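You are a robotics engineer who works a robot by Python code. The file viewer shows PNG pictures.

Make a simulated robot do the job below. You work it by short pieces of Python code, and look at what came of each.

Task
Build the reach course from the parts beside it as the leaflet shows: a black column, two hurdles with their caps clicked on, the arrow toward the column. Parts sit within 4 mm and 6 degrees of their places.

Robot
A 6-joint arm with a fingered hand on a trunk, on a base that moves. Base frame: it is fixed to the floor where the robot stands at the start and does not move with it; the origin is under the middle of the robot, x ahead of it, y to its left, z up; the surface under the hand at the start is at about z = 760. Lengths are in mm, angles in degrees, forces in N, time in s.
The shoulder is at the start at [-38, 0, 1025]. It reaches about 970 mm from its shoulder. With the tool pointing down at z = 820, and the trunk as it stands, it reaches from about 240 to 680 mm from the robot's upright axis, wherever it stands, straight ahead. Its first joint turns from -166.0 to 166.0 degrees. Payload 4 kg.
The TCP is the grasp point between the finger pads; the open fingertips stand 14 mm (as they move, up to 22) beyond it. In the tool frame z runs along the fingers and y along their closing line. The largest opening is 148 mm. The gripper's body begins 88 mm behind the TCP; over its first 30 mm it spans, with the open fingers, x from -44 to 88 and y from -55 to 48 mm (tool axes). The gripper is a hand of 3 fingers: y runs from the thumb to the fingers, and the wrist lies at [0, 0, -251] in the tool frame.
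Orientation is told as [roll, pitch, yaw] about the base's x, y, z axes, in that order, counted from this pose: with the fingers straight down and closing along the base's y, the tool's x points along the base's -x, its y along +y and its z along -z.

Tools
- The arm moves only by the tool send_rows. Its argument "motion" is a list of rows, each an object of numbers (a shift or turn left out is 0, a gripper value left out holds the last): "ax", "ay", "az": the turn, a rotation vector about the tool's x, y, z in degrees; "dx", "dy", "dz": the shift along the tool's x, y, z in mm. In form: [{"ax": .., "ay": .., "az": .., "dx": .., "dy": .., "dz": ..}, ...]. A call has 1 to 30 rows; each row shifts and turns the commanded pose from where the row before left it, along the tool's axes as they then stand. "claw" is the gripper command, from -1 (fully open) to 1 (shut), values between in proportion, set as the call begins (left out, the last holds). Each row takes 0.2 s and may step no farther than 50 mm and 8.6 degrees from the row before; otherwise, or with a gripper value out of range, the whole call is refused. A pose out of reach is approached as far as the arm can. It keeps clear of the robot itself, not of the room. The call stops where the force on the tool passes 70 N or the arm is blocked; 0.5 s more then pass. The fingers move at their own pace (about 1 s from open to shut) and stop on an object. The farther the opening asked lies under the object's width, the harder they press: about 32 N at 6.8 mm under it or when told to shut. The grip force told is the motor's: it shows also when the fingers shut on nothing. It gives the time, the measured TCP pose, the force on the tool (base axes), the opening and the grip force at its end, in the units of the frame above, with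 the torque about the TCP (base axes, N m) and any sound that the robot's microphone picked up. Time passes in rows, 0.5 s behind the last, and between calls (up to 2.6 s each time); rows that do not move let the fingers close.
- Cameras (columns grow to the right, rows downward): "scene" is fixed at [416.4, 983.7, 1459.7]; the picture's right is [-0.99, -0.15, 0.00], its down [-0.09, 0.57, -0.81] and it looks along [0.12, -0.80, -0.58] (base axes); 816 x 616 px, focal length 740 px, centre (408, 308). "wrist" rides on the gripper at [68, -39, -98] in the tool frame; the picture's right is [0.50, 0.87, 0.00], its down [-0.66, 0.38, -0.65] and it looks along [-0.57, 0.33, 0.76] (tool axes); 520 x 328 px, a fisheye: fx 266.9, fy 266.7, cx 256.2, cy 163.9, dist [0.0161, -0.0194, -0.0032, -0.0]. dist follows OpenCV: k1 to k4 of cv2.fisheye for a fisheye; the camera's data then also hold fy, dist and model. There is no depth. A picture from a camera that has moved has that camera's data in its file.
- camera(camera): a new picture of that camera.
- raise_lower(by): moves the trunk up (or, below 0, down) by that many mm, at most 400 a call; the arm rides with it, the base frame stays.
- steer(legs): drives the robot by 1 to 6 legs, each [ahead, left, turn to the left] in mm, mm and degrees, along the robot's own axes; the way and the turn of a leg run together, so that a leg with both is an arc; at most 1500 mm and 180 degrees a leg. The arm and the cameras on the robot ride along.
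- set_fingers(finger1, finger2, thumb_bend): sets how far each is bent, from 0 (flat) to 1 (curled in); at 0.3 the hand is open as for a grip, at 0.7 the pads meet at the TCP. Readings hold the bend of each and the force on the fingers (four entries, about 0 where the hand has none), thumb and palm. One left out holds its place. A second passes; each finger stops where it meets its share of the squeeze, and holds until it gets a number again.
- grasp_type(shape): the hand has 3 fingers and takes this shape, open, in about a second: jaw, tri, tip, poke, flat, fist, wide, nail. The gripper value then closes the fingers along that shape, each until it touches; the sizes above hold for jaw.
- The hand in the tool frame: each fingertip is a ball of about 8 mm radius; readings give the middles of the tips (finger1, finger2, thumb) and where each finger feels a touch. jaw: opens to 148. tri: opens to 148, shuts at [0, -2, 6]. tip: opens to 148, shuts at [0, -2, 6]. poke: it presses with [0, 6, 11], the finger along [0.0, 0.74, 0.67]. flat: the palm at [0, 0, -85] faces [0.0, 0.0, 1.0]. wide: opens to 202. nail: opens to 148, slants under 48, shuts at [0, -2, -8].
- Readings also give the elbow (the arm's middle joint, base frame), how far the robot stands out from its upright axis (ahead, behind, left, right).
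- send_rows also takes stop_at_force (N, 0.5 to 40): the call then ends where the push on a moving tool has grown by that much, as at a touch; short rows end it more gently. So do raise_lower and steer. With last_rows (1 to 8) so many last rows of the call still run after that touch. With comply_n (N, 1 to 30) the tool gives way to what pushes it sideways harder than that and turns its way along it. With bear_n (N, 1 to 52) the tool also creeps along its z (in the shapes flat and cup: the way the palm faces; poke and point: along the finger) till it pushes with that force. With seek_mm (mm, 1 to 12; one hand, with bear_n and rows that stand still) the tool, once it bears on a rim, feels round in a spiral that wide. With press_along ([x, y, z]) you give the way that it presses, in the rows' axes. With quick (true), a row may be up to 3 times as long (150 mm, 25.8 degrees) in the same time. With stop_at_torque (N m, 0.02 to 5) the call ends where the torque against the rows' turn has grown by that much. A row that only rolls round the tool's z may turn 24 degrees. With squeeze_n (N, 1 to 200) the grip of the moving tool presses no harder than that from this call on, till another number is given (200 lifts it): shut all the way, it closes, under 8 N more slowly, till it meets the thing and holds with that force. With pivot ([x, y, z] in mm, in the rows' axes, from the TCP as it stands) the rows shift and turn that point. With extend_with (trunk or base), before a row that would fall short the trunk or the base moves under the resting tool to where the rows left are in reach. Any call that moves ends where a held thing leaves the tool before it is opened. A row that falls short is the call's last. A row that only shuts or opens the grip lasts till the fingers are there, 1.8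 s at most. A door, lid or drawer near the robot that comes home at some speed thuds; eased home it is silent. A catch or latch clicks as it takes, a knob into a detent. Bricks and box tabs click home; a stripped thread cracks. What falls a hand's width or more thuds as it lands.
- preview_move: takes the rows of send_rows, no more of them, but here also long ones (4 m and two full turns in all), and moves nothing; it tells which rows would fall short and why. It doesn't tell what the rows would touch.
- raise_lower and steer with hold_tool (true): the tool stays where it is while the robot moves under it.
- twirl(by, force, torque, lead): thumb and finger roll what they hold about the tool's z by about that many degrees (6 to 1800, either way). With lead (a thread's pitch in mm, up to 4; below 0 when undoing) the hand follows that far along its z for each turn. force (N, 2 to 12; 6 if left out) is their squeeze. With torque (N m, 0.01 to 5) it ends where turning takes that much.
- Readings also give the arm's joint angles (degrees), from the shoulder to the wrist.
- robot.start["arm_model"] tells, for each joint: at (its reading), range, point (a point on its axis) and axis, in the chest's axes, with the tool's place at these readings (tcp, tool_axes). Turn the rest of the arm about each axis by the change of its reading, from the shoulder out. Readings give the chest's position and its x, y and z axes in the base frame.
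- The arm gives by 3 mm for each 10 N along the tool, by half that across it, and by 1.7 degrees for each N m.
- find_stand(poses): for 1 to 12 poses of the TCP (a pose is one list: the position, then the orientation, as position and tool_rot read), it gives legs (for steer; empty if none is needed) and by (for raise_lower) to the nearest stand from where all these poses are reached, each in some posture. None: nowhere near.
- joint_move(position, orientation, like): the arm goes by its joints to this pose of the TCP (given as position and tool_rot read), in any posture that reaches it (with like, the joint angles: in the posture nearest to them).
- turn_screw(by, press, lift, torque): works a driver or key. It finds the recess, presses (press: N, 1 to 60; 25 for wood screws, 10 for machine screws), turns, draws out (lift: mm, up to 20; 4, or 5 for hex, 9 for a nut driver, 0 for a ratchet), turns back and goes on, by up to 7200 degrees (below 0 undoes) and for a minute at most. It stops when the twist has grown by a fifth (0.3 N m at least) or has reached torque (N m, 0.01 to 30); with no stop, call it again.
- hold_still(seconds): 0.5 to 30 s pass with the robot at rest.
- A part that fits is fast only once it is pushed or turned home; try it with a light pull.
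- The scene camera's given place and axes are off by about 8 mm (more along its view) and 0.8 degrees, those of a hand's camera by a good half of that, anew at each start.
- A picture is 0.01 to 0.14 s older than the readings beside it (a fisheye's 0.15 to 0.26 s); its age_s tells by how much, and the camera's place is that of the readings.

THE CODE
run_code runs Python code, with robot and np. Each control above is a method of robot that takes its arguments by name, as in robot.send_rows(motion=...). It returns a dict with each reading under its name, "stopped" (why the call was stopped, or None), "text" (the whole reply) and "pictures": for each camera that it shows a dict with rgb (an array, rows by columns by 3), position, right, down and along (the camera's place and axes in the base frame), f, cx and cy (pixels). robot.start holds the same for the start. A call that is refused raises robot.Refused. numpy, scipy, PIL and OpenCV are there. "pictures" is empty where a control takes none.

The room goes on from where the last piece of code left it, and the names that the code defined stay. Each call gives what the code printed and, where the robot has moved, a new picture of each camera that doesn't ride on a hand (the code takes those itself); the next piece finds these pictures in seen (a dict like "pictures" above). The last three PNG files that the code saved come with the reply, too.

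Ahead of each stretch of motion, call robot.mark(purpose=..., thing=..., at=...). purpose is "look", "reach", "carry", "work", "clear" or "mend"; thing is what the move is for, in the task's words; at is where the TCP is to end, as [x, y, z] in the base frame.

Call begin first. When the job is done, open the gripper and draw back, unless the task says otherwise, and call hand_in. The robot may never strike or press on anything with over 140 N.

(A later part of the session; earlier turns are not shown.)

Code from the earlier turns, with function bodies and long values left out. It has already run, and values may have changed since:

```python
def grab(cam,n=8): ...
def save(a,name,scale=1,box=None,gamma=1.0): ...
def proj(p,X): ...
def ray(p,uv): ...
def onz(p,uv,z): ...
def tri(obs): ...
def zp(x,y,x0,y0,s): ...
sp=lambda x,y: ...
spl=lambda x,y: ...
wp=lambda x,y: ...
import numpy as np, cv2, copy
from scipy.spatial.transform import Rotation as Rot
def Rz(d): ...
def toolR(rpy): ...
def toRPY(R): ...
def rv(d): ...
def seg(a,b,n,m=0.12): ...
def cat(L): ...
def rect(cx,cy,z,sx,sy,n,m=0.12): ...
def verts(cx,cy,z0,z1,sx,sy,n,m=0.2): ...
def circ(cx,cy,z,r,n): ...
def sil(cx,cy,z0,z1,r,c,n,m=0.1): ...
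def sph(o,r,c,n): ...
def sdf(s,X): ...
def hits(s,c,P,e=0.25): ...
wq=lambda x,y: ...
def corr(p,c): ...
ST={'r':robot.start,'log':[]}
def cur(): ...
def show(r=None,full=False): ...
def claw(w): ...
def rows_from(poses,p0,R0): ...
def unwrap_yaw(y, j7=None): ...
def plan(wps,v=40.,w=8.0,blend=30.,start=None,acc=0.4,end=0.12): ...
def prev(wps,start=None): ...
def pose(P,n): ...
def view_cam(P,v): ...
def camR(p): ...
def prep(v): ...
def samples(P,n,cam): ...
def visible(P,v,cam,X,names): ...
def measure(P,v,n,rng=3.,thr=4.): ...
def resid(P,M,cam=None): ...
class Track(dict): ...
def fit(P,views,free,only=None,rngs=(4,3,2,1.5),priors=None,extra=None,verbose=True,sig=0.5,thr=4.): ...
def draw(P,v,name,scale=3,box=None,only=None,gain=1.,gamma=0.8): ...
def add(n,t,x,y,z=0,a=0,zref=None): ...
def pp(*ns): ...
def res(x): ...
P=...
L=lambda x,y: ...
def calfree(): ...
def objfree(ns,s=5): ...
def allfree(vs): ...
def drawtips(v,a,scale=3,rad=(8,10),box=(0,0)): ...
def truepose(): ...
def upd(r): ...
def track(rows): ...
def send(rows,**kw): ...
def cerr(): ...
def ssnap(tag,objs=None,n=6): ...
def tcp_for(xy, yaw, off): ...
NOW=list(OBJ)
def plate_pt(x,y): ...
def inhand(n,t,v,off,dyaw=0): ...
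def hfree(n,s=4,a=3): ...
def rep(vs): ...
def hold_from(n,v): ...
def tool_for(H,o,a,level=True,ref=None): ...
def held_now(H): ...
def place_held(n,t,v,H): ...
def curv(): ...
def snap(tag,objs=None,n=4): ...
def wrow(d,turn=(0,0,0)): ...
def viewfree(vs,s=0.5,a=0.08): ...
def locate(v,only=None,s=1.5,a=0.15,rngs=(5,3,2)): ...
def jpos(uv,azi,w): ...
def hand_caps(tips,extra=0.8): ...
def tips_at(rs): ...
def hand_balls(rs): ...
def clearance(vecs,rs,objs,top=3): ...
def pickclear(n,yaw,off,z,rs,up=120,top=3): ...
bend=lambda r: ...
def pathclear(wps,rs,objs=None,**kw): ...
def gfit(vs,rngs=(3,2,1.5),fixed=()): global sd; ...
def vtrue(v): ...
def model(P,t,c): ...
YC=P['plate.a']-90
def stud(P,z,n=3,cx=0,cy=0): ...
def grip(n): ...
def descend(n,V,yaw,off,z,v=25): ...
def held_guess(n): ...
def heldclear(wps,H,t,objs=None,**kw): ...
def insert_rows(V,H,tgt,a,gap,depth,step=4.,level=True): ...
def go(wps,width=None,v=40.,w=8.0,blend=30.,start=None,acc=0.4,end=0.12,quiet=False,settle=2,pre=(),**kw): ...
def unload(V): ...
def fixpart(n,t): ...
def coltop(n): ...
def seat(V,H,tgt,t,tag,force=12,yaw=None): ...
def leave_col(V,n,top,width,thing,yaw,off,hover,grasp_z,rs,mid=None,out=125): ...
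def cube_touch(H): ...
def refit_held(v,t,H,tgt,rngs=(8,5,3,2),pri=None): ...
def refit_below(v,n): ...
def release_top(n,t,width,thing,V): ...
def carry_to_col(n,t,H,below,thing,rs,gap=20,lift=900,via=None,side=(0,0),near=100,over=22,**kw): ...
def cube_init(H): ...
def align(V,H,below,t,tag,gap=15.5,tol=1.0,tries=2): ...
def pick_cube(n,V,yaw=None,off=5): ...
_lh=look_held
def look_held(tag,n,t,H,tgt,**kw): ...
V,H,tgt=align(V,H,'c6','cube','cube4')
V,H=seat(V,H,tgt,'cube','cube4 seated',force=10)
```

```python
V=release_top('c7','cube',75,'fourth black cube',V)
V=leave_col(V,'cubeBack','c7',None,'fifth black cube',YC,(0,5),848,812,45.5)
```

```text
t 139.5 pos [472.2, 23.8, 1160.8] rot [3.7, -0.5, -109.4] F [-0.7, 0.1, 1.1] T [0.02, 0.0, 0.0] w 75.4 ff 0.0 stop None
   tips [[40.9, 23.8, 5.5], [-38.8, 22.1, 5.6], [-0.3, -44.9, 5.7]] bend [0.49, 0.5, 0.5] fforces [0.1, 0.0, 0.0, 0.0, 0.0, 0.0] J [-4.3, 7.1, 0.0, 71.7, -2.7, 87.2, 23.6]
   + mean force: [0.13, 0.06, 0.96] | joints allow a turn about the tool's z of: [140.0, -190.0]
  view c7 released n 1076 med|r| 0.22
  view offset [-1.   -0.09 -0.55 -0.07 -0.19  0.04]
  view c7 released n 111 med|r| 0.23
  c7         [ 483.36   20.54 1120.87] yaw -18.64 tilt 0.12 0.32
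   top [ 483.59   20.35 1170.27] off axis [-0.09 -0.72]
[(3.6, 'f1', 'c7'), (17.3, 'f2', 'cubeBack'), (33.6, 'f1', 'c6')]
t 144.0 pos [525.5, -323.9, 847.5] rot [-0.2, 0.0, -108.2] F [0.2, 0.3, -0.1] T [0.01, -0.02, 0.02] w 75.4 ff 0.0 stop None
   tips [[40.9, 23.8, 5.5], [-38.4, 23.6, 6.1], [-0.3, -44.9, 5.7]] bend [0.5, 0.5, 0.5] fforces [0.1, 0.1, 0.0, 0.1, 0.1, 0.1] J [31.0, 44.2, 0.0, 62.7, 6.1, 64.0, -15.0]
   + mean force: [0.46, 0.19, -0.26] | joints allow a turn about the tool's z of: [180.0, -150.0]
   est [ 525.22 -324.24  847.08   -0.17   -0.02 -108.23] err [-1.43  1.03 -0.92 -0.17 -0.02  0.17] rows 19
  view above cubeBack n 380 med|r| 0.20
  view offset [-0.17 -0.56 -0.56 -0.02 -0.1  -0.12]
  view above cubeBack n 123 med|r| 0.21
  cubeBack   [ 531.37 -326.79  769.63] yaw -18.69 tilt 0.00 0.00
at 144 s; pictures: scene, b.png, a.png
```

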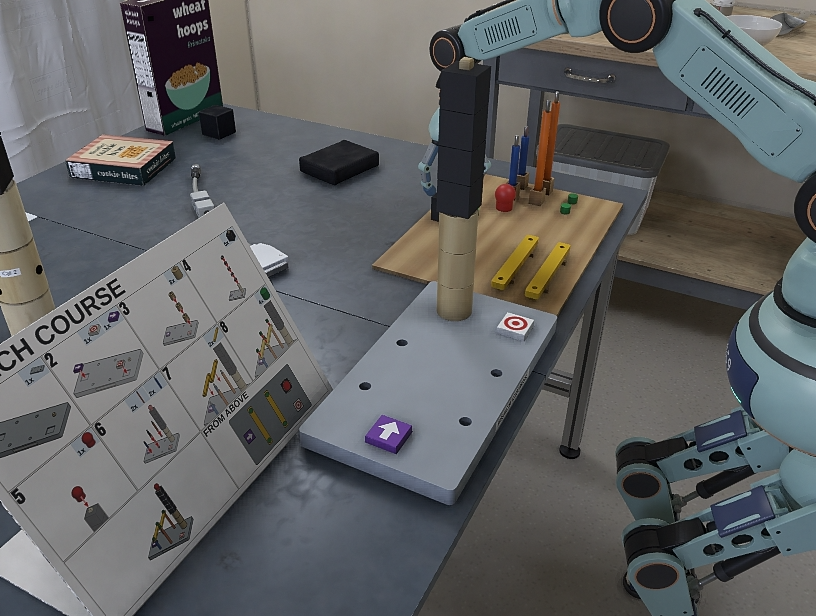

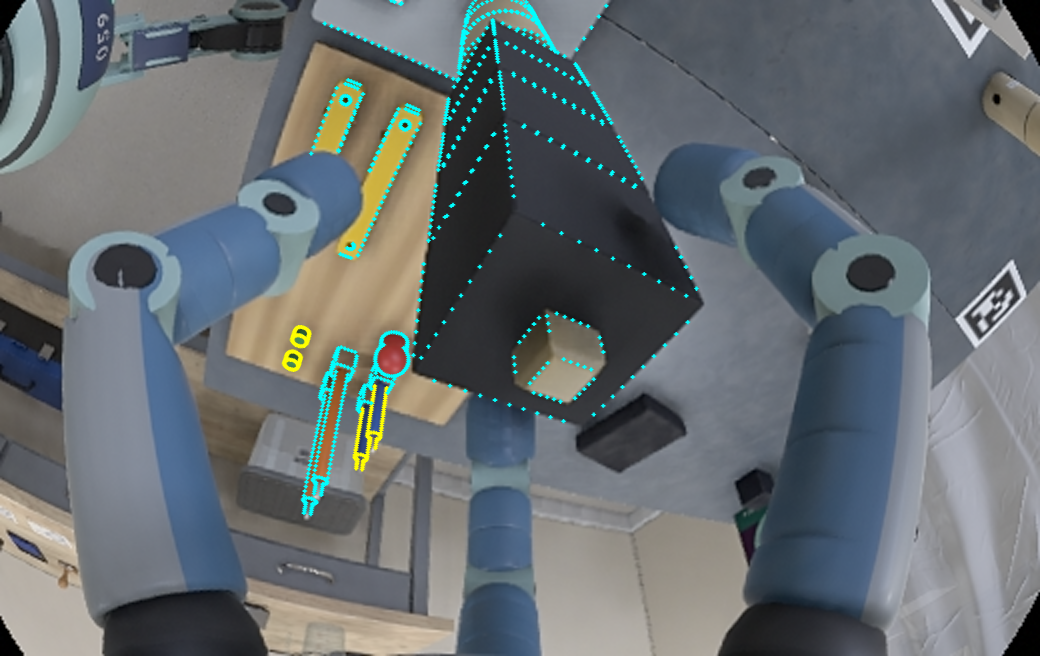

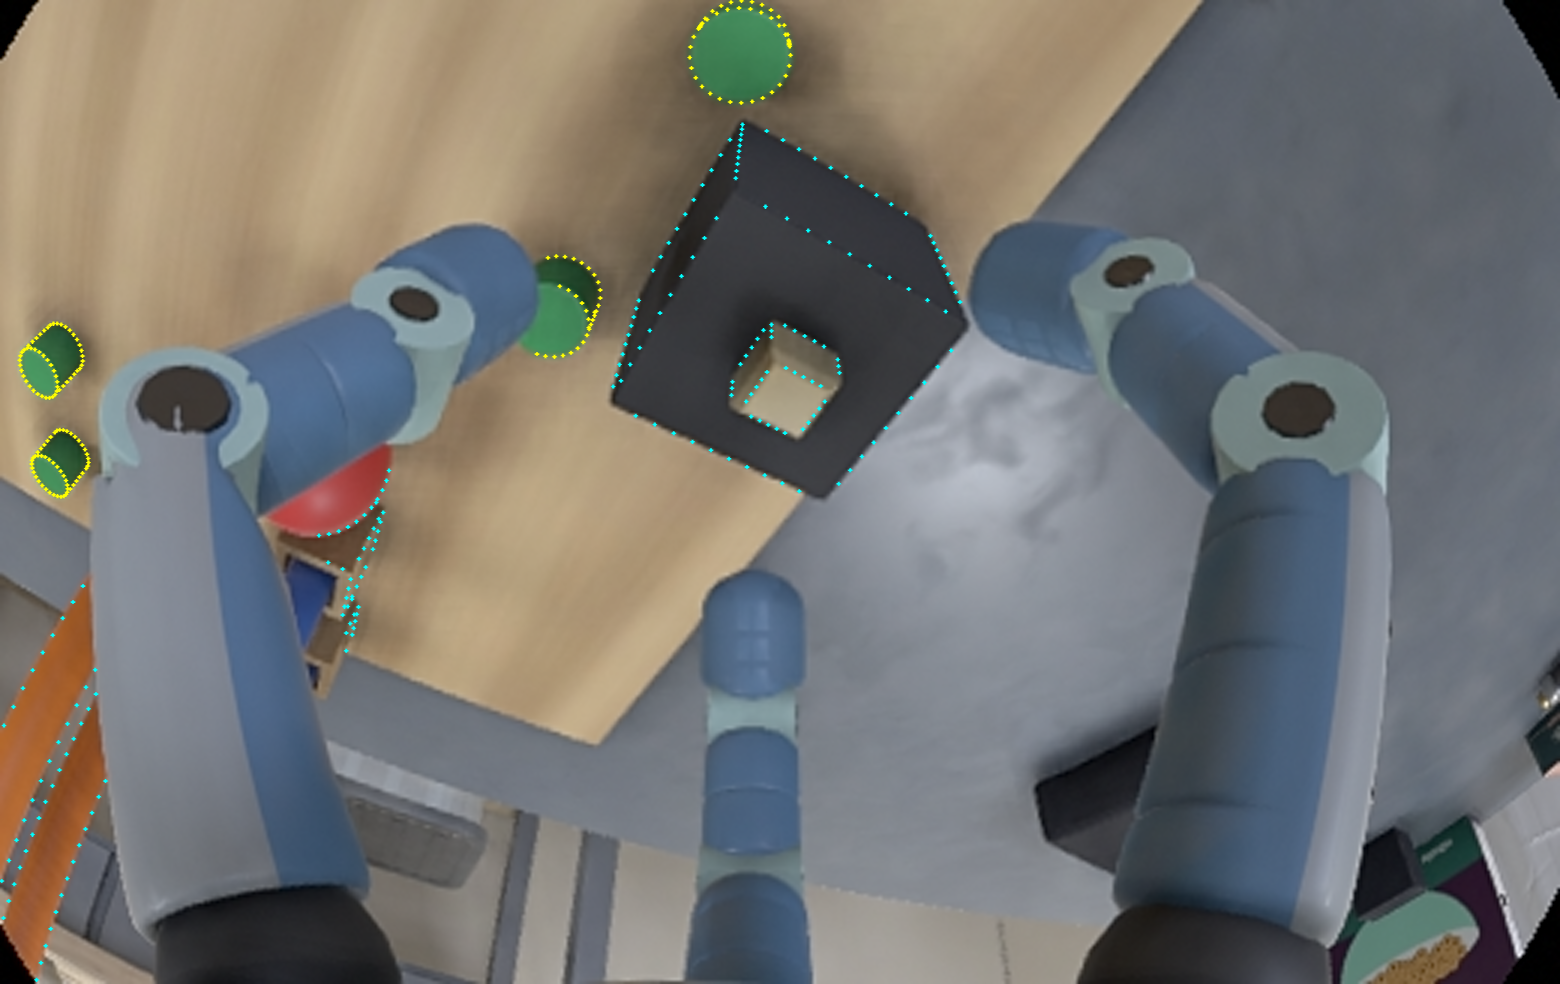

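```python
Vback=V
H=pick_cube('cubeBack',V); print(H)
robot.mark(purpose='carry',thing='fifth black cube',at=[472,23,1211])
r=upd(robot.raise_lower(by=110)); show(full=True)
for nm,w in{'top':[[500,-150,1260,YC],[475,21,1260,YC],[483,21,1295,YC]],'knob':[[421,-385,900,YC],[421,-385,805,YC]],'posts':[[340,-473,1050,YC],[340,-473,940,YC],[392,-490,870,YC]],'caps':[[285,-434,784,YC],[512,-279,784,YC]],'far hole':[[586,219,1000,YC],[586,219,860,YC]]}.items(): print(nm); prev(w)
```

```text
t 145.1 pos [527.9, -325.9, 812.4] rot [-0.2, 0.0, -108.2] F [-0.2, -0.7, 0.9] T [0.02, 0.02, -0.01] w 75.4 ff 0.1 stop None
   tips [[40.9, 23.8, 5.5], [-38.4, 23.6, 6.1], [-0.3, -44.9, 5.7]] bend [0.5, 0.5, 0.5] fforces [0.0, 0.0, 0.1, 0.0, 0.1, 0.0] J [30.7, 47.1, 0.0, 62.9, 6.3, 60.8, -15.0]
   + joints allow a turn about the tool's z of: [180.0, -150.0]
   est [ 528.61 -325.9   812.07   -0.11    0.02 -108.25] err [ 1.99 -0.69  0.07 -0.11  0.02  0.14] rows 4
t 146.8 pos [527.8, -326.0, 812.1] rot [-0.2, 0.0, -108.2] F [0.4, 0.4, 0.2] T [0.03, -0.01, -0.02] w 46.8 ff 22.2 stop None
   tips [[31.3, 17.3, 4.2], [-30.2, 16.0, 6.8], [0.3, -24.9, 4.9]] bend [0.56, 0.56, 0.6] fforces [9.5, 9.7, 0.0, 0.0, 7.4, 0.0] J [30.7, 47.2, 0.0, 62.9, 6.3, 60.8, -15.0]
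   + mean force: [-0.33, -0.21, 0.24] | touch: [[25.7, 17.3, 5.3], [-24.4, 15.5, 6.4], [-0.4, -19.0, 5.2]] | joints allow a turn about the tool's z of: [180.0, -150.0]
(array([ 0.65,  5.5 , 40.73]), array([[ 0.  ,  1.  ,  0.  ],
       [ 1.  ,  0.  ,  0.05],
       [ 0.05,  0.  , -1.  ]]))
t: 148.7
position: [526.4, -324.4, 921.6]
tool_rot: [-0.2, 0.0, -108.2]
contact_force: [-0.3, 0.4, -0.1]
ft_torque: [0.01, -0.04, -0.02]
grip_width: 44.5
finger_force: 22.2
shape: jaw
bend: [0.57, 0.57, 0.61]
finger forces: [21.0, 21.9, 0.0, 0.0, 11.1, 0.1]
fingertips: [[29.5, 15.8, 4.5], [-29.6, 13.4, 5.2], [0.7, -20.2, 3.6]]
touch: [[24.3, 16.0, 5.5], [-25.9, 14.2, 5.0], [0.0, -14.8, 3.9]]
joint angles: [31.1, 48.2, 0.0, 68.2, 4.1, 57.9, -14.8]
elbow: [263.0, -158.3, 1326.1]
trunk travel left (down, up): [-285.0, 32.0]
robot x, y, heading: [2.2, 1.2, 0.1]
stands out: [586.0, 270.0, 355.0, 397.0]
chest position: [-52.3, -0.6, 1142.1]
chest axes: [[0.9929, 0.0, -0.1192], [0.0, 1.0, 0.0001], [0.1192, -0.0001, 0.9929]]
top
every row is in reach
fingertips at the last pose, as now bent (base frame): [[510.0, 44.0, 1292.0], [489.0, -12.0, 1291.0], [467.0, 27.0, 1293.0]]
knob
every row is in reach
fingertips at the last pose, as now bent (base frame): [[447.0, -361.0, 801.0], [426.0, -417.0, 801.0], [404.0, -378.0, 803.0]]
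posts
every row is in reach
fingertips at the last pose, as now bent (base frame): [[418.0, -466.0, 865.0], [397.0, -522.0, 865.0], [374.0, -483.0, 867.0]]
caps
every row is in reach
fingertips at the last pose, as now bent (base frame): [[539.0, -255.0, 780.0], [518.0, -312.0, 780.0], [495.0, -272.0, 782.0]]
far hole
every row is in reach
fingertips at the last pose, as now bent (base frame): [[615.0, 242.0, 857.0], [594.0, 186.0, 857.0], [571.0, 225.0, 859.0]]
at 149 s; pictures: scene
```

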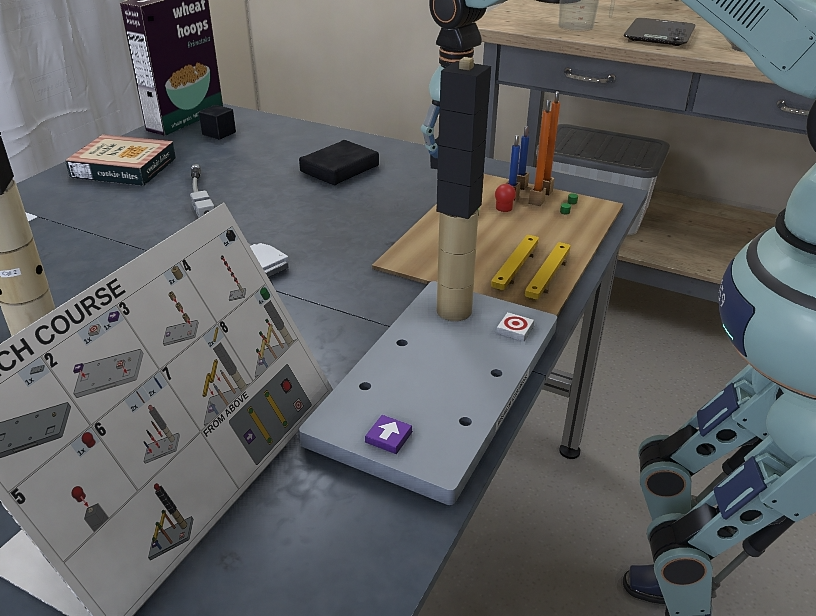

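```python
t=ST['r']['touch']; H=(np.array([(t[0][0]+t[1][0])/2,t[2][1]+25-1.0,H[0][2]]),H[1])
V,H,tgt,a=carry_to_col('cubeBack','cube',H,'c7','fifth black cube',(35,35,22),lift=960)
```

```text
[(39.0, 'f2', 'c7'), (84.8, 'th', 'c6'), (131.4, 'th', 'cap3')] [(10.3, 'c7'), (58.1, 'c6'), (103.9, 'cap4')]
every row is in reach
t 152.7 pos [476.6, 24.2, 1230.6] rot [3.0, 0.3, -108.5] F [-0.2, 0.4, -0.2] T [0.01, 0.02, -0.01] w 43.6 ff 22.1 stop None
   tips [[29.5, 15.8, 4.5], [-28.7, 14.7, 4.5], [0.2, -19.6, 3.9]] bend [0.56, 0.57, 0.62] fforces [23.5, 23.7, 0.0, 0.0, 4.5, 0.0] J [-3.6, 8.9, 0.0, 81.2, -1.3, 80.1, 22.3]
   + mean force: [0.26, 0.1, -1.29] | touch: [[25.1, 15.9, 5.0], [-24.7, 15.3, 4.8], [-0.9, -14.0, 4.2]] | joints allow a turn about the tool's z of: [150.0, -190.0]
   est [ 476.79   24.5  1230.6     2.98    0.27 -108.56] err [ 3.69 -0.18  0.14 -0.02  0.27 -0.17] rows 17
  view cubeBack over n 896 med|r| 0.19
  view offset [-1.02  0.46  2.17 -0.05 -0.12  0.01]
  view cubeBack over n 104 med|r| 0.25
  held       [ 486.8    22.   1191.88] yaw -19.86 tilt 0.59 -0.40
  off target [ 3.22  1.65 21.61] in tool [ 0.52  9.17 41.45]
at 153 s; pictures: scene, a.png
```

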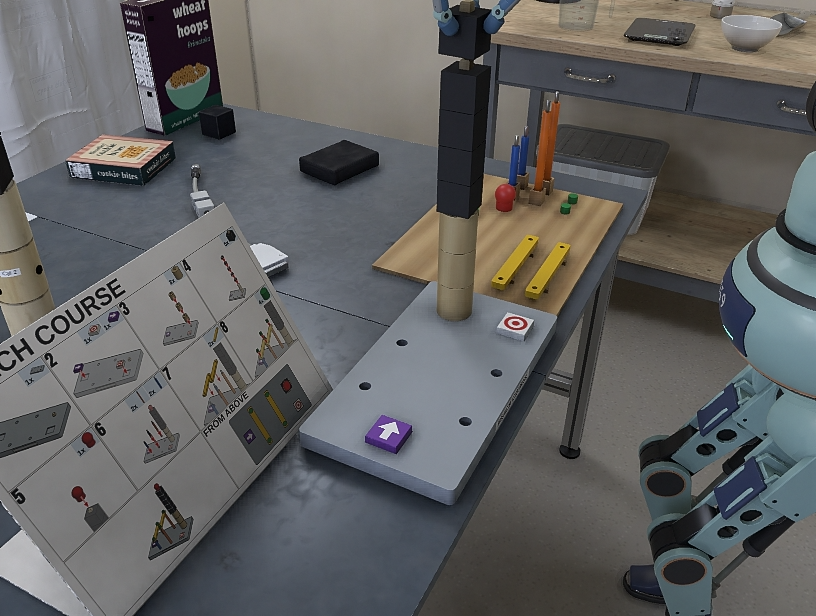

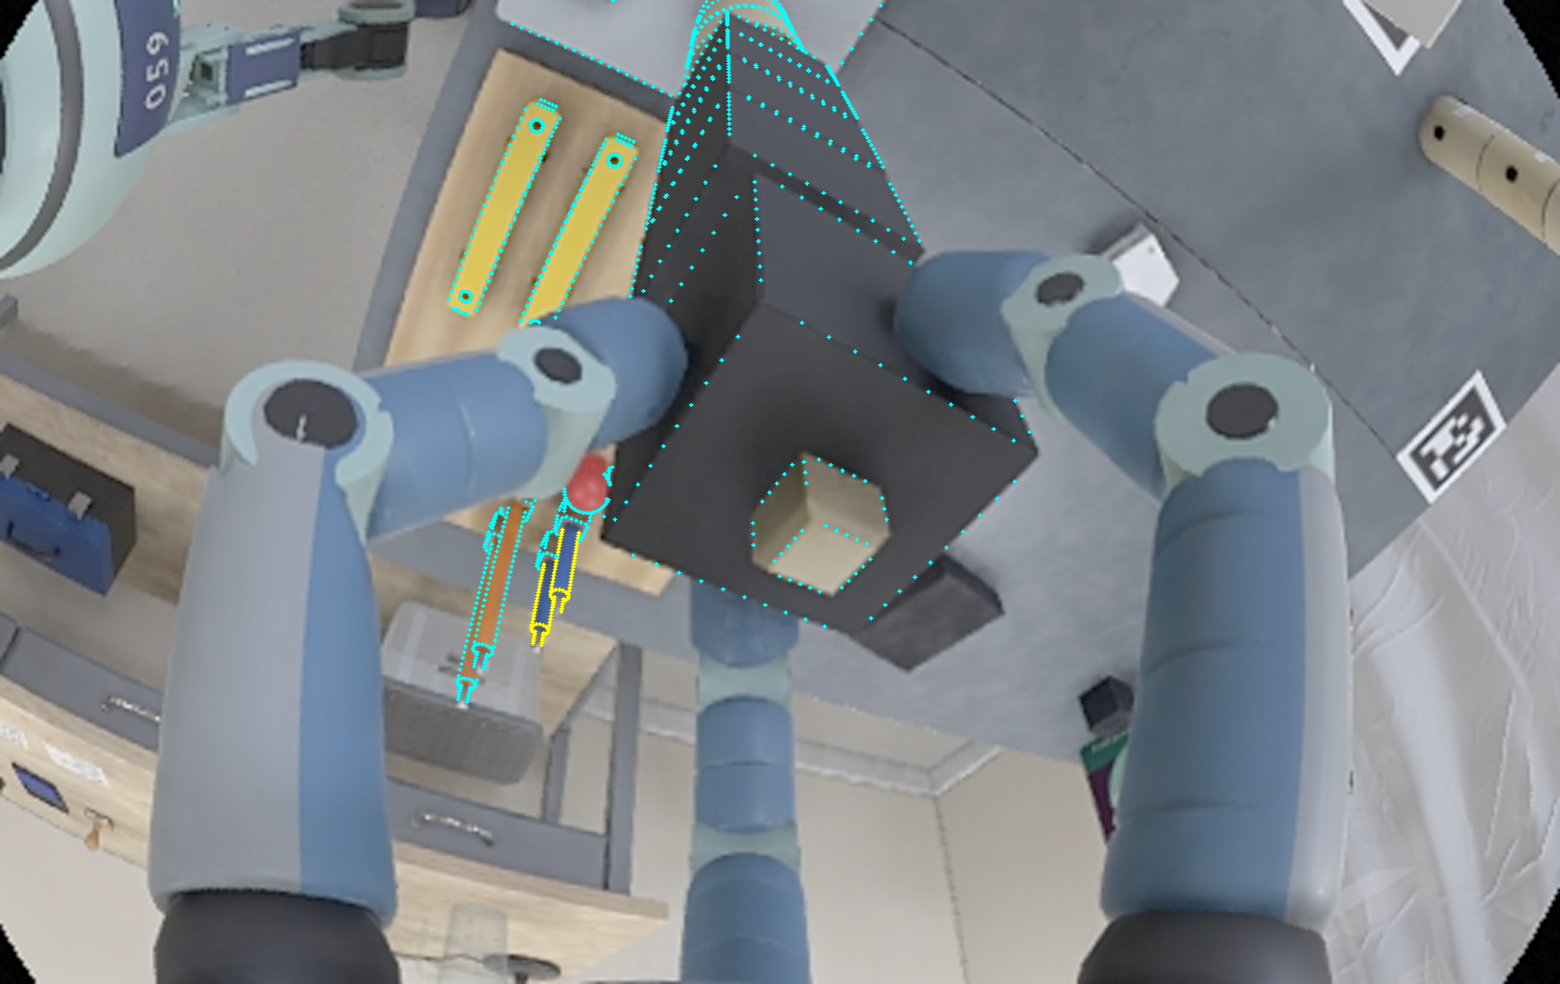

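```python
V,H,tgt=align(V,H,'c7','cube','cube5')
V,H=seat(V,H,tgt,'cube','cube5 seated',force=10)
```

```text
c7 moved [0.01 0.09 0.  ]
  offset [ 3.21  1.57 21.61] 0.7157481525301949
  view cube5 al0 n 879 med|r| 0.20
  view offset [-0.95  0.14  0.63  0.01 -0.18  0.06]
  view cube5 al0 n 102 med|r| 0.24
  held       [ 483.35   20.18 1187.44] yaw -18.59 tilt 0.10 -0.05
  off target [-0.24 -0.26 17.17] in tool [ 0.54  9.17 41.42]
   c7 moved [-0.05  0.1   0.  ]
  offset [-0.19 -0.36 17.17] 0.11203642697524
t 155.9 pos [473.6, 23.3, 1210.8] rot [2.7, -0.1, -106.8] F [-0.4, 0.5, 0.8] T [0.06, -0.01, 0.0] w 44.0 ff 21.6 stop stopped in row 6: the force on the tool changed by as much as was asked; the commanded pose now lies on the row's line, as far along as the tool got
   tips [[29.5, 15.8, 4.5], [-28.8, 14.9, 4.4], [0.2, -21.6, 4.6]] bend [0.56, 0.57, 0.62] fforces [24.6, 24.6, 0.1, 0.0, 3.8, 0.0] J [-3.5, 8.8, 0.0, 84.7, -1.5, 77.1, 20.6]
   + touch: [[24.9, 16.3, 5.0], [-25.1, 14.7, 5.1], [0.1, -15.2, 3.9]] | joints allow a turn about the tool's z of: [150.0, -190.0] | stopped in row 6: the force on the tool changed by as much as was asked; the commanded pose now lies on the row's line, as far along as the tool got
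  view cube5 seated n 901 med|r| 0.20
  view offset [-0.64 -0.12  0.57 -0.03 -0.23  0.08]
  view cube5 seated n 102 med|r| 0.23
  held       [ 483.44   20.17 1171.28] yaw -18.16 tilt -0.15 0.34
  off target [-0.11 -0.37  1.01] in tool [ 0.22  8.83 40.73]
at 156 s; pictures: scene, a.png
```

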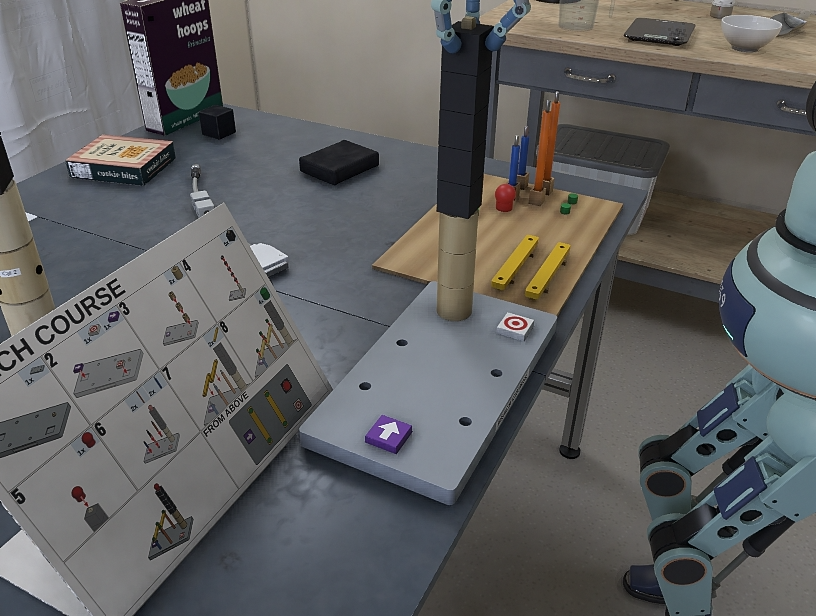

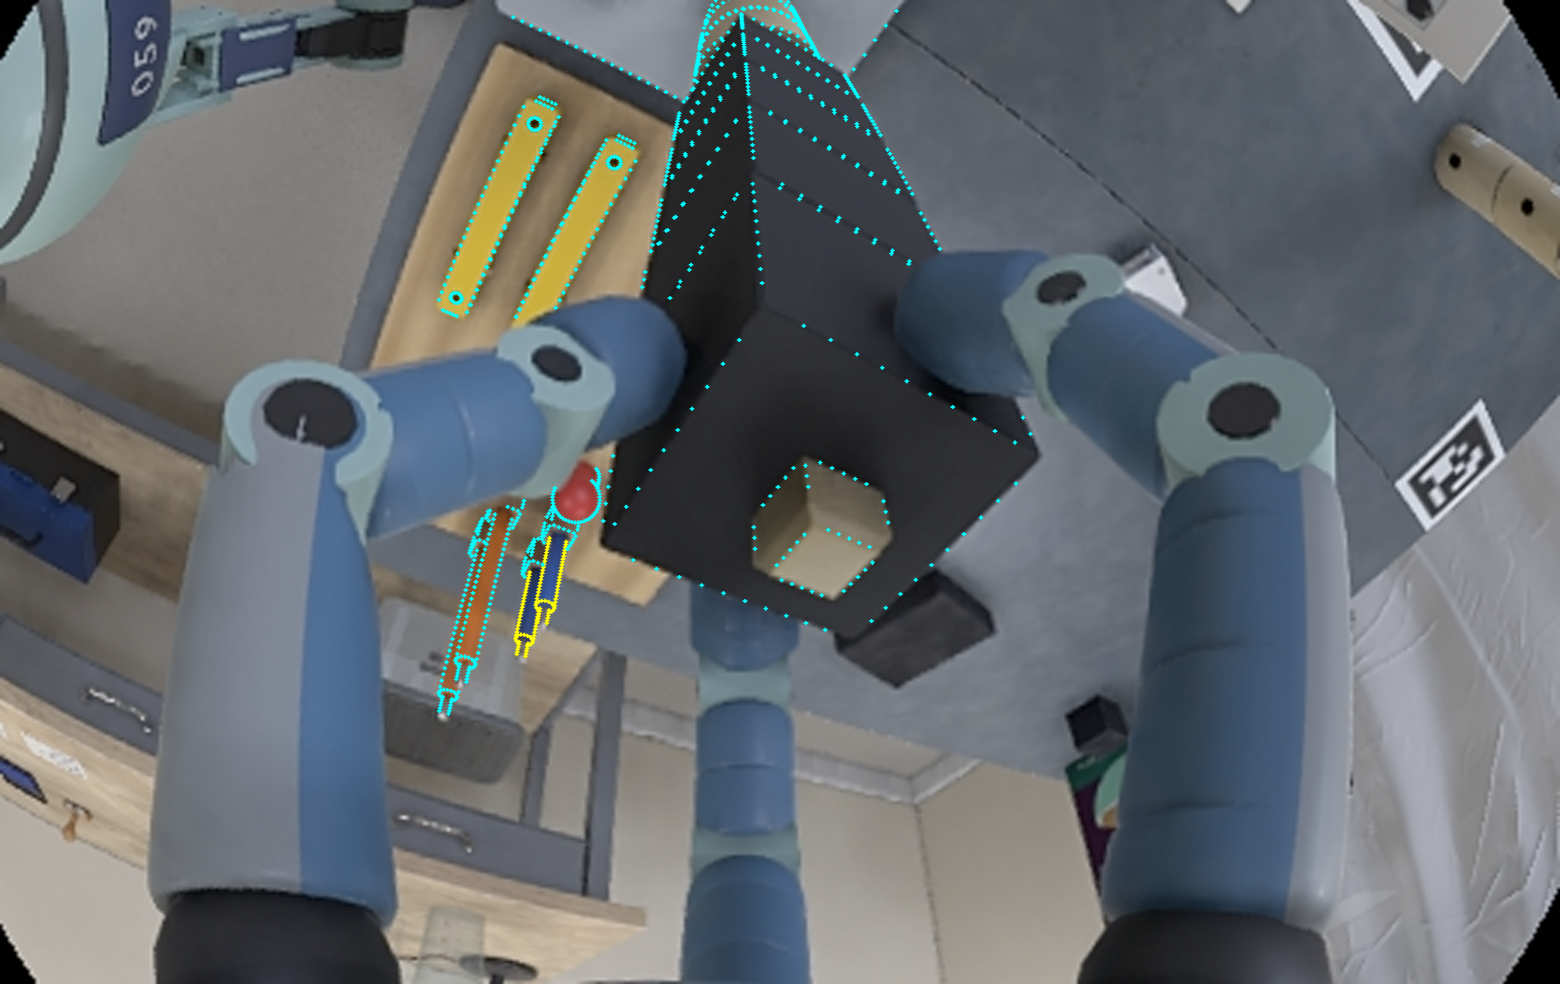

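```python
V=release_top('c8','cube',75,'fifth black cube',V)
def leanvec(p,yaw,lean,azi):
    # tool leaning so that the wrist goes toward azimuth azi; p is the middle between the tips
    ax=np.array([-np.sin(np.radians(azi)),np.cos(np.radians(azi)),0]); R=rv(ax*lean)@toolR([0,0,yaw]); e=toRPY(R); e[2]+=360*np.round((yaw-e[2])/360)
    return np.r_[np.array(p)-R@np.array([0,0,5.5]),e]
kc=pose(P,'knob')[0]+[0,0,P['knob.h']]
res=[]
for yaw in range(-130,-60,5):
    for lean in(0,5,8):
        for azi in((45,65,85) if lean else(0,)):
            T=leanvec(kc,yaw,lean,azi); cl=clearance([T+[0,0,h,0,0,0] for h in range(0,200,8)],34,[m for m in NOW if m!='knob'],2); res.append((cl[0][0],yaw,lean,azi,cl))
for L in(0,5,8): print(sorted([x for x in res if x[2]==L],reverse=True)[:3])
```

```text
t 157.1 pos [475.3, 23.1, 1211.2] rot [2.7, -0.3, -106.9] F [0.1, -0.1, 0.2] T [0.01, -0.03, -0.01] w 75.6 ff 0.2 stop None
   tips [[40.0, 23.1, 5.5], [-39.9, 22.5, 6.8], [0.6, -46.0, 6.6]] bend [0.49, 0.49, 0.5] fforces [0.0, 0.1, 0.0, 0.0, 0.0, 0.1] J [-3.6, 8.9, 0.0, 84.8, -1.6, 77.1, 20.6]
   + mean force: [-0.22, -0.1, 0.85] | joints allow a turn about the tool's z of: [150.0, -190.0]
  view c8 released n 1120 med|r| 0.23
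  view offset [-2.14  0.45 -0.27 -0.01 -0.1   0.12]
  view c8 released n 116 med|r| 0.25
  c8         [ 483.36   20.31 1171.29] yaw -17.94 tilt 0.18 0.30
   top [ 483.56   20.08 1220.69] off axis [-0.12 -0.99]
[(3.9, -90, 0, 0, [(3.9, 'palm', 'bl1'), (10.4, 'f2', 'hbl1')]), (3.3, -85, 0, 0, [(3.3, 'palm', 'bl1'), (12.9, 'th', 'or1')]), (2.4, -95, 0, 0, [(2.4, 'palm', 'bl1'), (7.3, 'f2', 'hbl1')])]
[(12.8, -85, 5, 85, [(12.8, 'palm', 'bl1'), (13.9, 'f2', 'hbl1')]), (12.0, -85, 5, 65, [(12.0, 'palm', 'bl1'), (13.8, 'f2', 'hbl1')]), (11.6, -80, 5, 85, [(11.6, 'palm', 'bl1'), (12.3, 'th', 'or1')])]
[(15.0, -80, 8, 65, [(15.0, 'th', 'or1'), (16.8, 'f2', 'hbl1')]), (14.9, -80, 8, 85, [(14.9, 'th', 'or1'), (16.9, 'th', 'hor1')]), (14.4, -80, 8, 45, [(14.4, 'th', 'or1'), (15.0, 'palm', 'bl1')])]
at 157 s; pictures: scene, b.png
```

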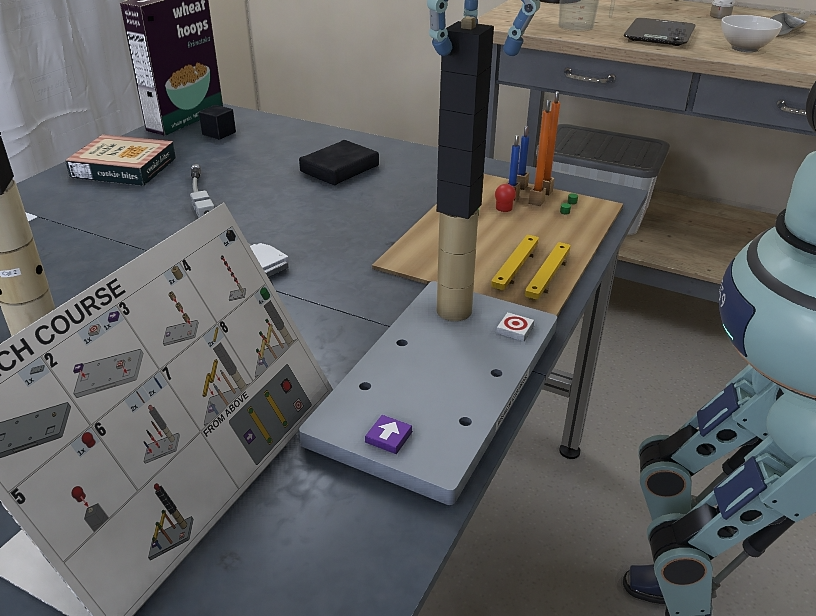

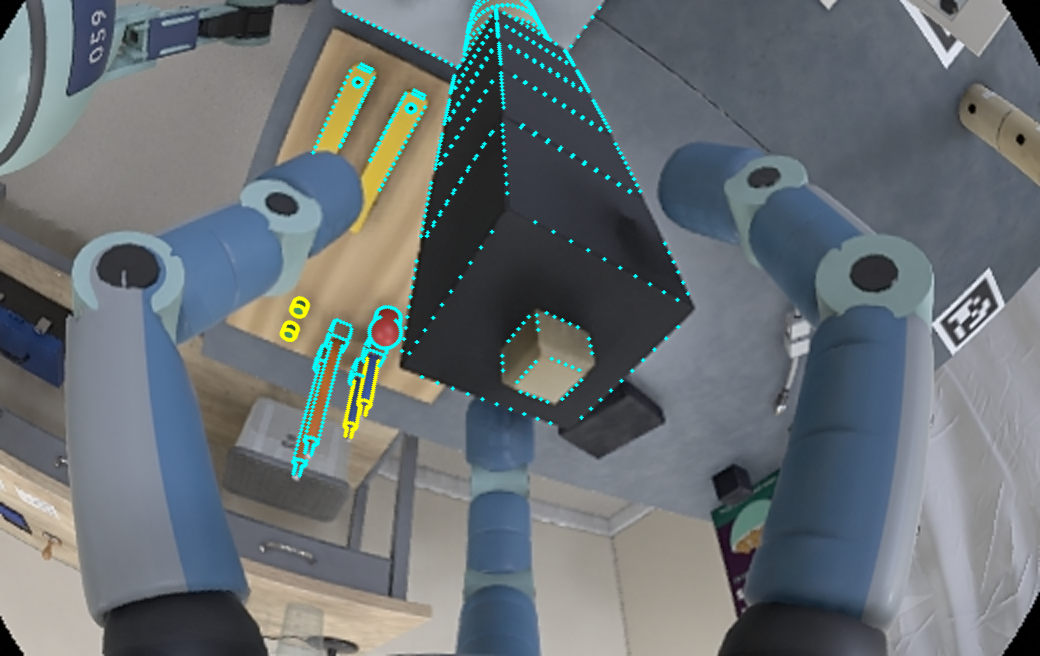

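```python
TK=leanvec(kc,-85,5,80); s=unload(V); print(TK)
hov=TK+[2,6,42,0,0,0]
wps=[[s[0],s[1],1264,s[5]],[470,-140,1264,-100],[*(hov+[10,45,110,0,0,0])],hov]; bl=[18,60,50]
print(pathclear(wps,45.5,blend=bl,start=s), clearance([hov+[0,0,h,0,0,0] for h in(0,10,20,40)],45.5,NOW))
rows,_=plan(wps,blend=bl,start=s); print(robot.preview_move(motion=rows)['text'])
top=TK.copy(); top[:3]+=coltop('c8')-pose(P,'knob')[0]; prev([[s[0],s[1],1264,s[5]],top+[0,-150,45,0,0,0],top+[0,0,45,0,0,0]])
```

```text
[ 422.45 -384.69  806.32   -1.3    -4.83  -84.95]
[(4.5, 'f2', 'c8'), (22.6, 'th', 'or1'), (28.8, 'f2', 'bl1')] [(22.4, 'th', 'or1'), (28.7, 'f2', 'bl1'), (30.1, 'th', 'knob')]
every row is in reach
fingertips at the last pose, as now bent (base frame): [[442.0, -340.0, 840.0], [448.0, -419.0, 847.0], [377.0, -385.0, 845.0]]
every row is in reach
fingertips at the last pose, as now bent (base frame): [[502.0, 62.0, 1291.0], [509.0, -17.0, 1298.0], [437.0, 17.0, 1296.0]]
at 157 s; pictures: scene
```

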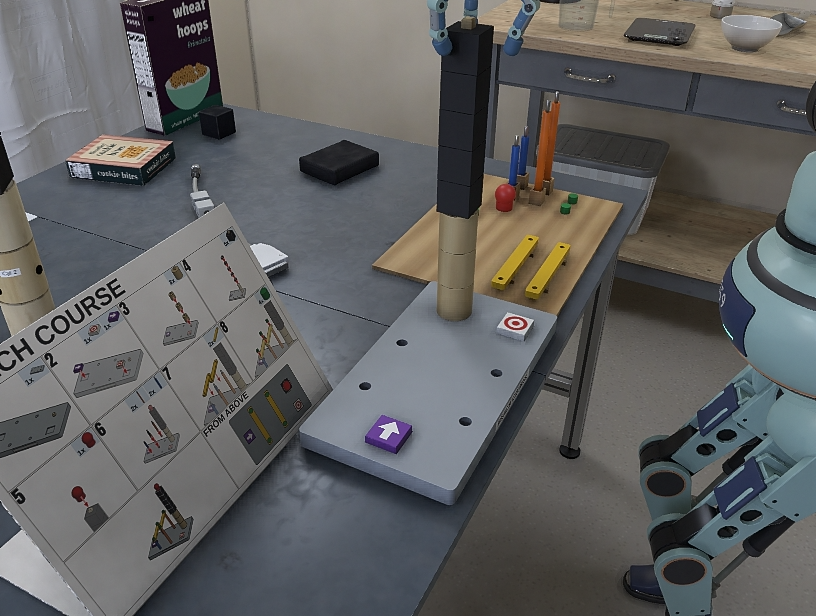

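```python
robot.mark(purpose='reach',thing='red knob',at=list(map(float,TK[:3])))
r=go(wps,blend=bl,start=s)
V=snap('above knob'); locate(V); fit(P,[V],objfree(['knob'],1),only=['knob'],rngs=(3,2)); pp('knob'); draw(P,V,'a.png',3); Vknob=V
```

```text
t 161.6 pos [419.8, -381.6, 849.3] rot [-1.5, -4.8, -85.0] F [-0.4, 0.1, 0.7] T [0.02, -0.01, 0.01] w 75.0 ff 0.2 stop None
   tips [[40.0, 23.1, 5.5], [-39.9, 22.5, 6.8], [0.6, -46.0, 6.6]] bend [0.5, 0.49, 0.5] fforces [0.0, 0.0, 0.0, 0.1, 0.0, 0.1] J [38.9, 46.8, 0.0, 87.1, -0.5, 38.5, -43.0]
   + mean force: [0.12, -0.28, -0.28] | joints allow a turn about the tool's z of: [210.0, -130.0]
   est [ 420.31 -382.12  848.85   -1.5    -4.83  -85.06] err [-4.14 -3.43  0.53 -0.21  0.   -0.11] rows 20
  view above knob n 416 med|r| 0.18
  view offset [ 0.07 -0.63  0.3  -0.08  0.03 -0.13]
  view above knob n 65 med|r| 0.31
  knob       [ 422.07 -384.98  769.63] yaw -18.00 tilt 0.00 0.00
at 162 s; pictures: scene, a.png
```

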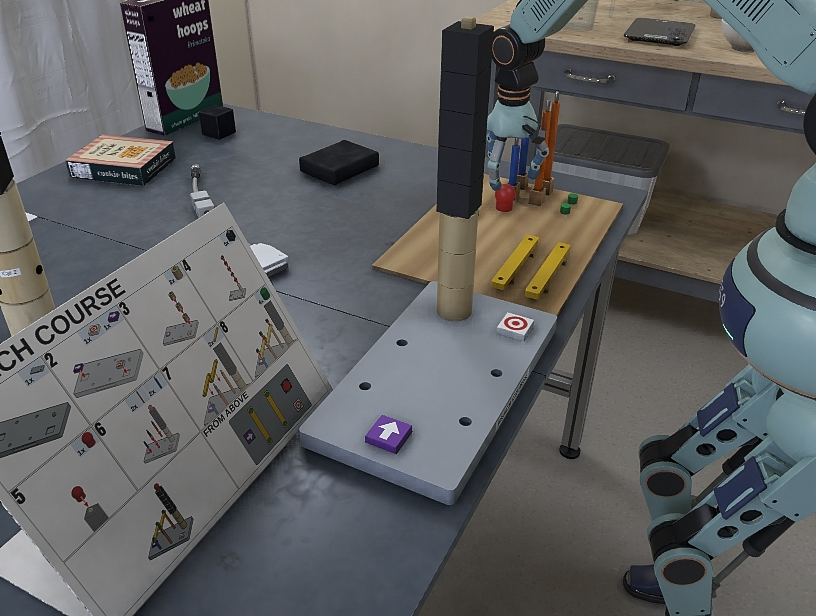

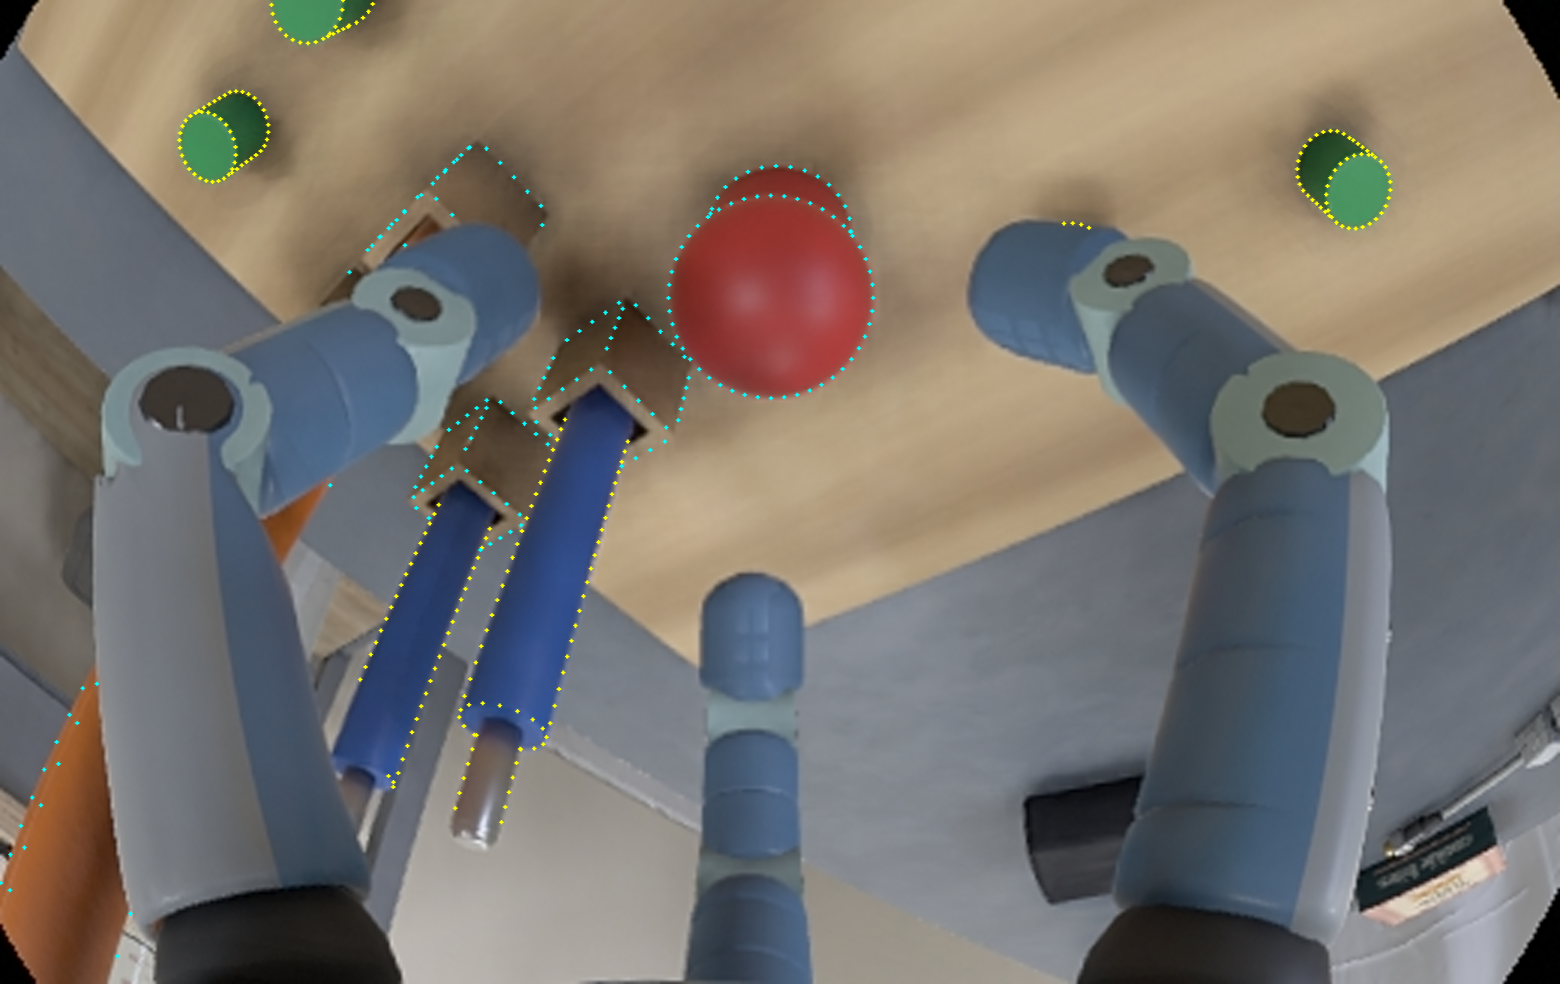

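```python
kc=pose(P,'knob')[0]+[0,0,P['knob.h']]; TK=leanvec(kc,-85,5,80); s=vtrue(V)
r=go([TK+[0,0,24,0,0,0],TK],v=22,blend=6,start=s,settle=1,width=56)
assert not r['stopped'] and np.linalg.norm(r['contact_force'])<3
V=snap('at knob'); locate(V); H0=hold_from('knob',V); print(H0[0], H0[0]+H0[1]@[0,0,P['knob.h']])
r=send([{},{}],claw=1,squeeze_n=16); 
if r['finger_force']<13: r=send([{},{}],claw=1,squeeze_n=16)
show(r); NOW.remove('knob')
V,H=look_held('knob gripped','held','knob',H0,pose(P,'knob')[0],pri={'held.x':2,'held.y':2,'held.z':2,'held.rx':2,'held.ry':2}); V['skip']=(); draw(P,V,'a.png',5,(150,20,380,220))
```

```text
t 162.9 pos [421.9, -383.1, 807.6] rot [-1.6, -5.0, -85.1] F [0.3, -0.3, -0.2] T [0.01, 0.0, 0.01] w 56.1 ff 0.1 stop None
   tips [[31.2, 17.7, 6.7], [-30.9, 18.5, 6.3], [-0.4, -35.5, 6.4]] bend [0.55, 0.55, 0.55] fforces [0.0, 0.0, 0.0, 0.1, 0.0, 0.0] J [38.4, 51.7, 0.0, 85.5, -0.7, 35.1, -42.3]
   + joints allow a turn about the tool's z of: [210.0, -130.0]
   est [ 421.61 -382.97  807.6    -1.66   -4.94  -85.12] err [-0.55  1.54  1.28 -0.37 -0.11 -0.18] rows 5
  view at knob n 363 med|r| 0.18
  view offset [ 0.56 -0.18  0.51  0.03 -0.09 -0.07]
[ 1.48  0.81 38.49] [-1.19 -0.04  7.4 ]
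t 164.8 pos [422.0, -383.1, 807.7] rot [-1.5, -4.9, -85.1] F [-0.1, -0.7, 0.5] T [-0.01, 0.0, -0.03] w 37.5 ff 11.5 stop None
   tips [[21.1, 13.1, 4.9], [-24.3, 14.4, 4.6], [-0.1, -25.1, 5.8]] bend [0.61, 0.59, 0.6] fforces [8.8, 9.2, 0.0, 0.0, 9.4, 0.0] J [38.4, 51.7, 0.0, 85.6, -0.7, 35.1, -42.4]
   + mean force: [0.05, 0.37, -0.28] | touch: [[16.2, 11.5, 4.5], [-19.8, 10.9, 5.6], [-0.7, -18.7, 3.1]] | joints allow a turn about the tool's z of: [210.0, -130.0]
  view knob gripped n 276 med|r| 0.14
  view offset [ 0.32  0.17 -1.42 -0.01 -0.05 -0.08]
  view knob gripped n 51 med|r| 0.15
  held       [ 422.85 -383.67  770.56] yaw -18.00 tilt 0.99 0.28
  off target [0.77 1.32 0.93] in tool [ 2.14  1.73 35.64]
at 165 s; pictures: scene, a.png
```

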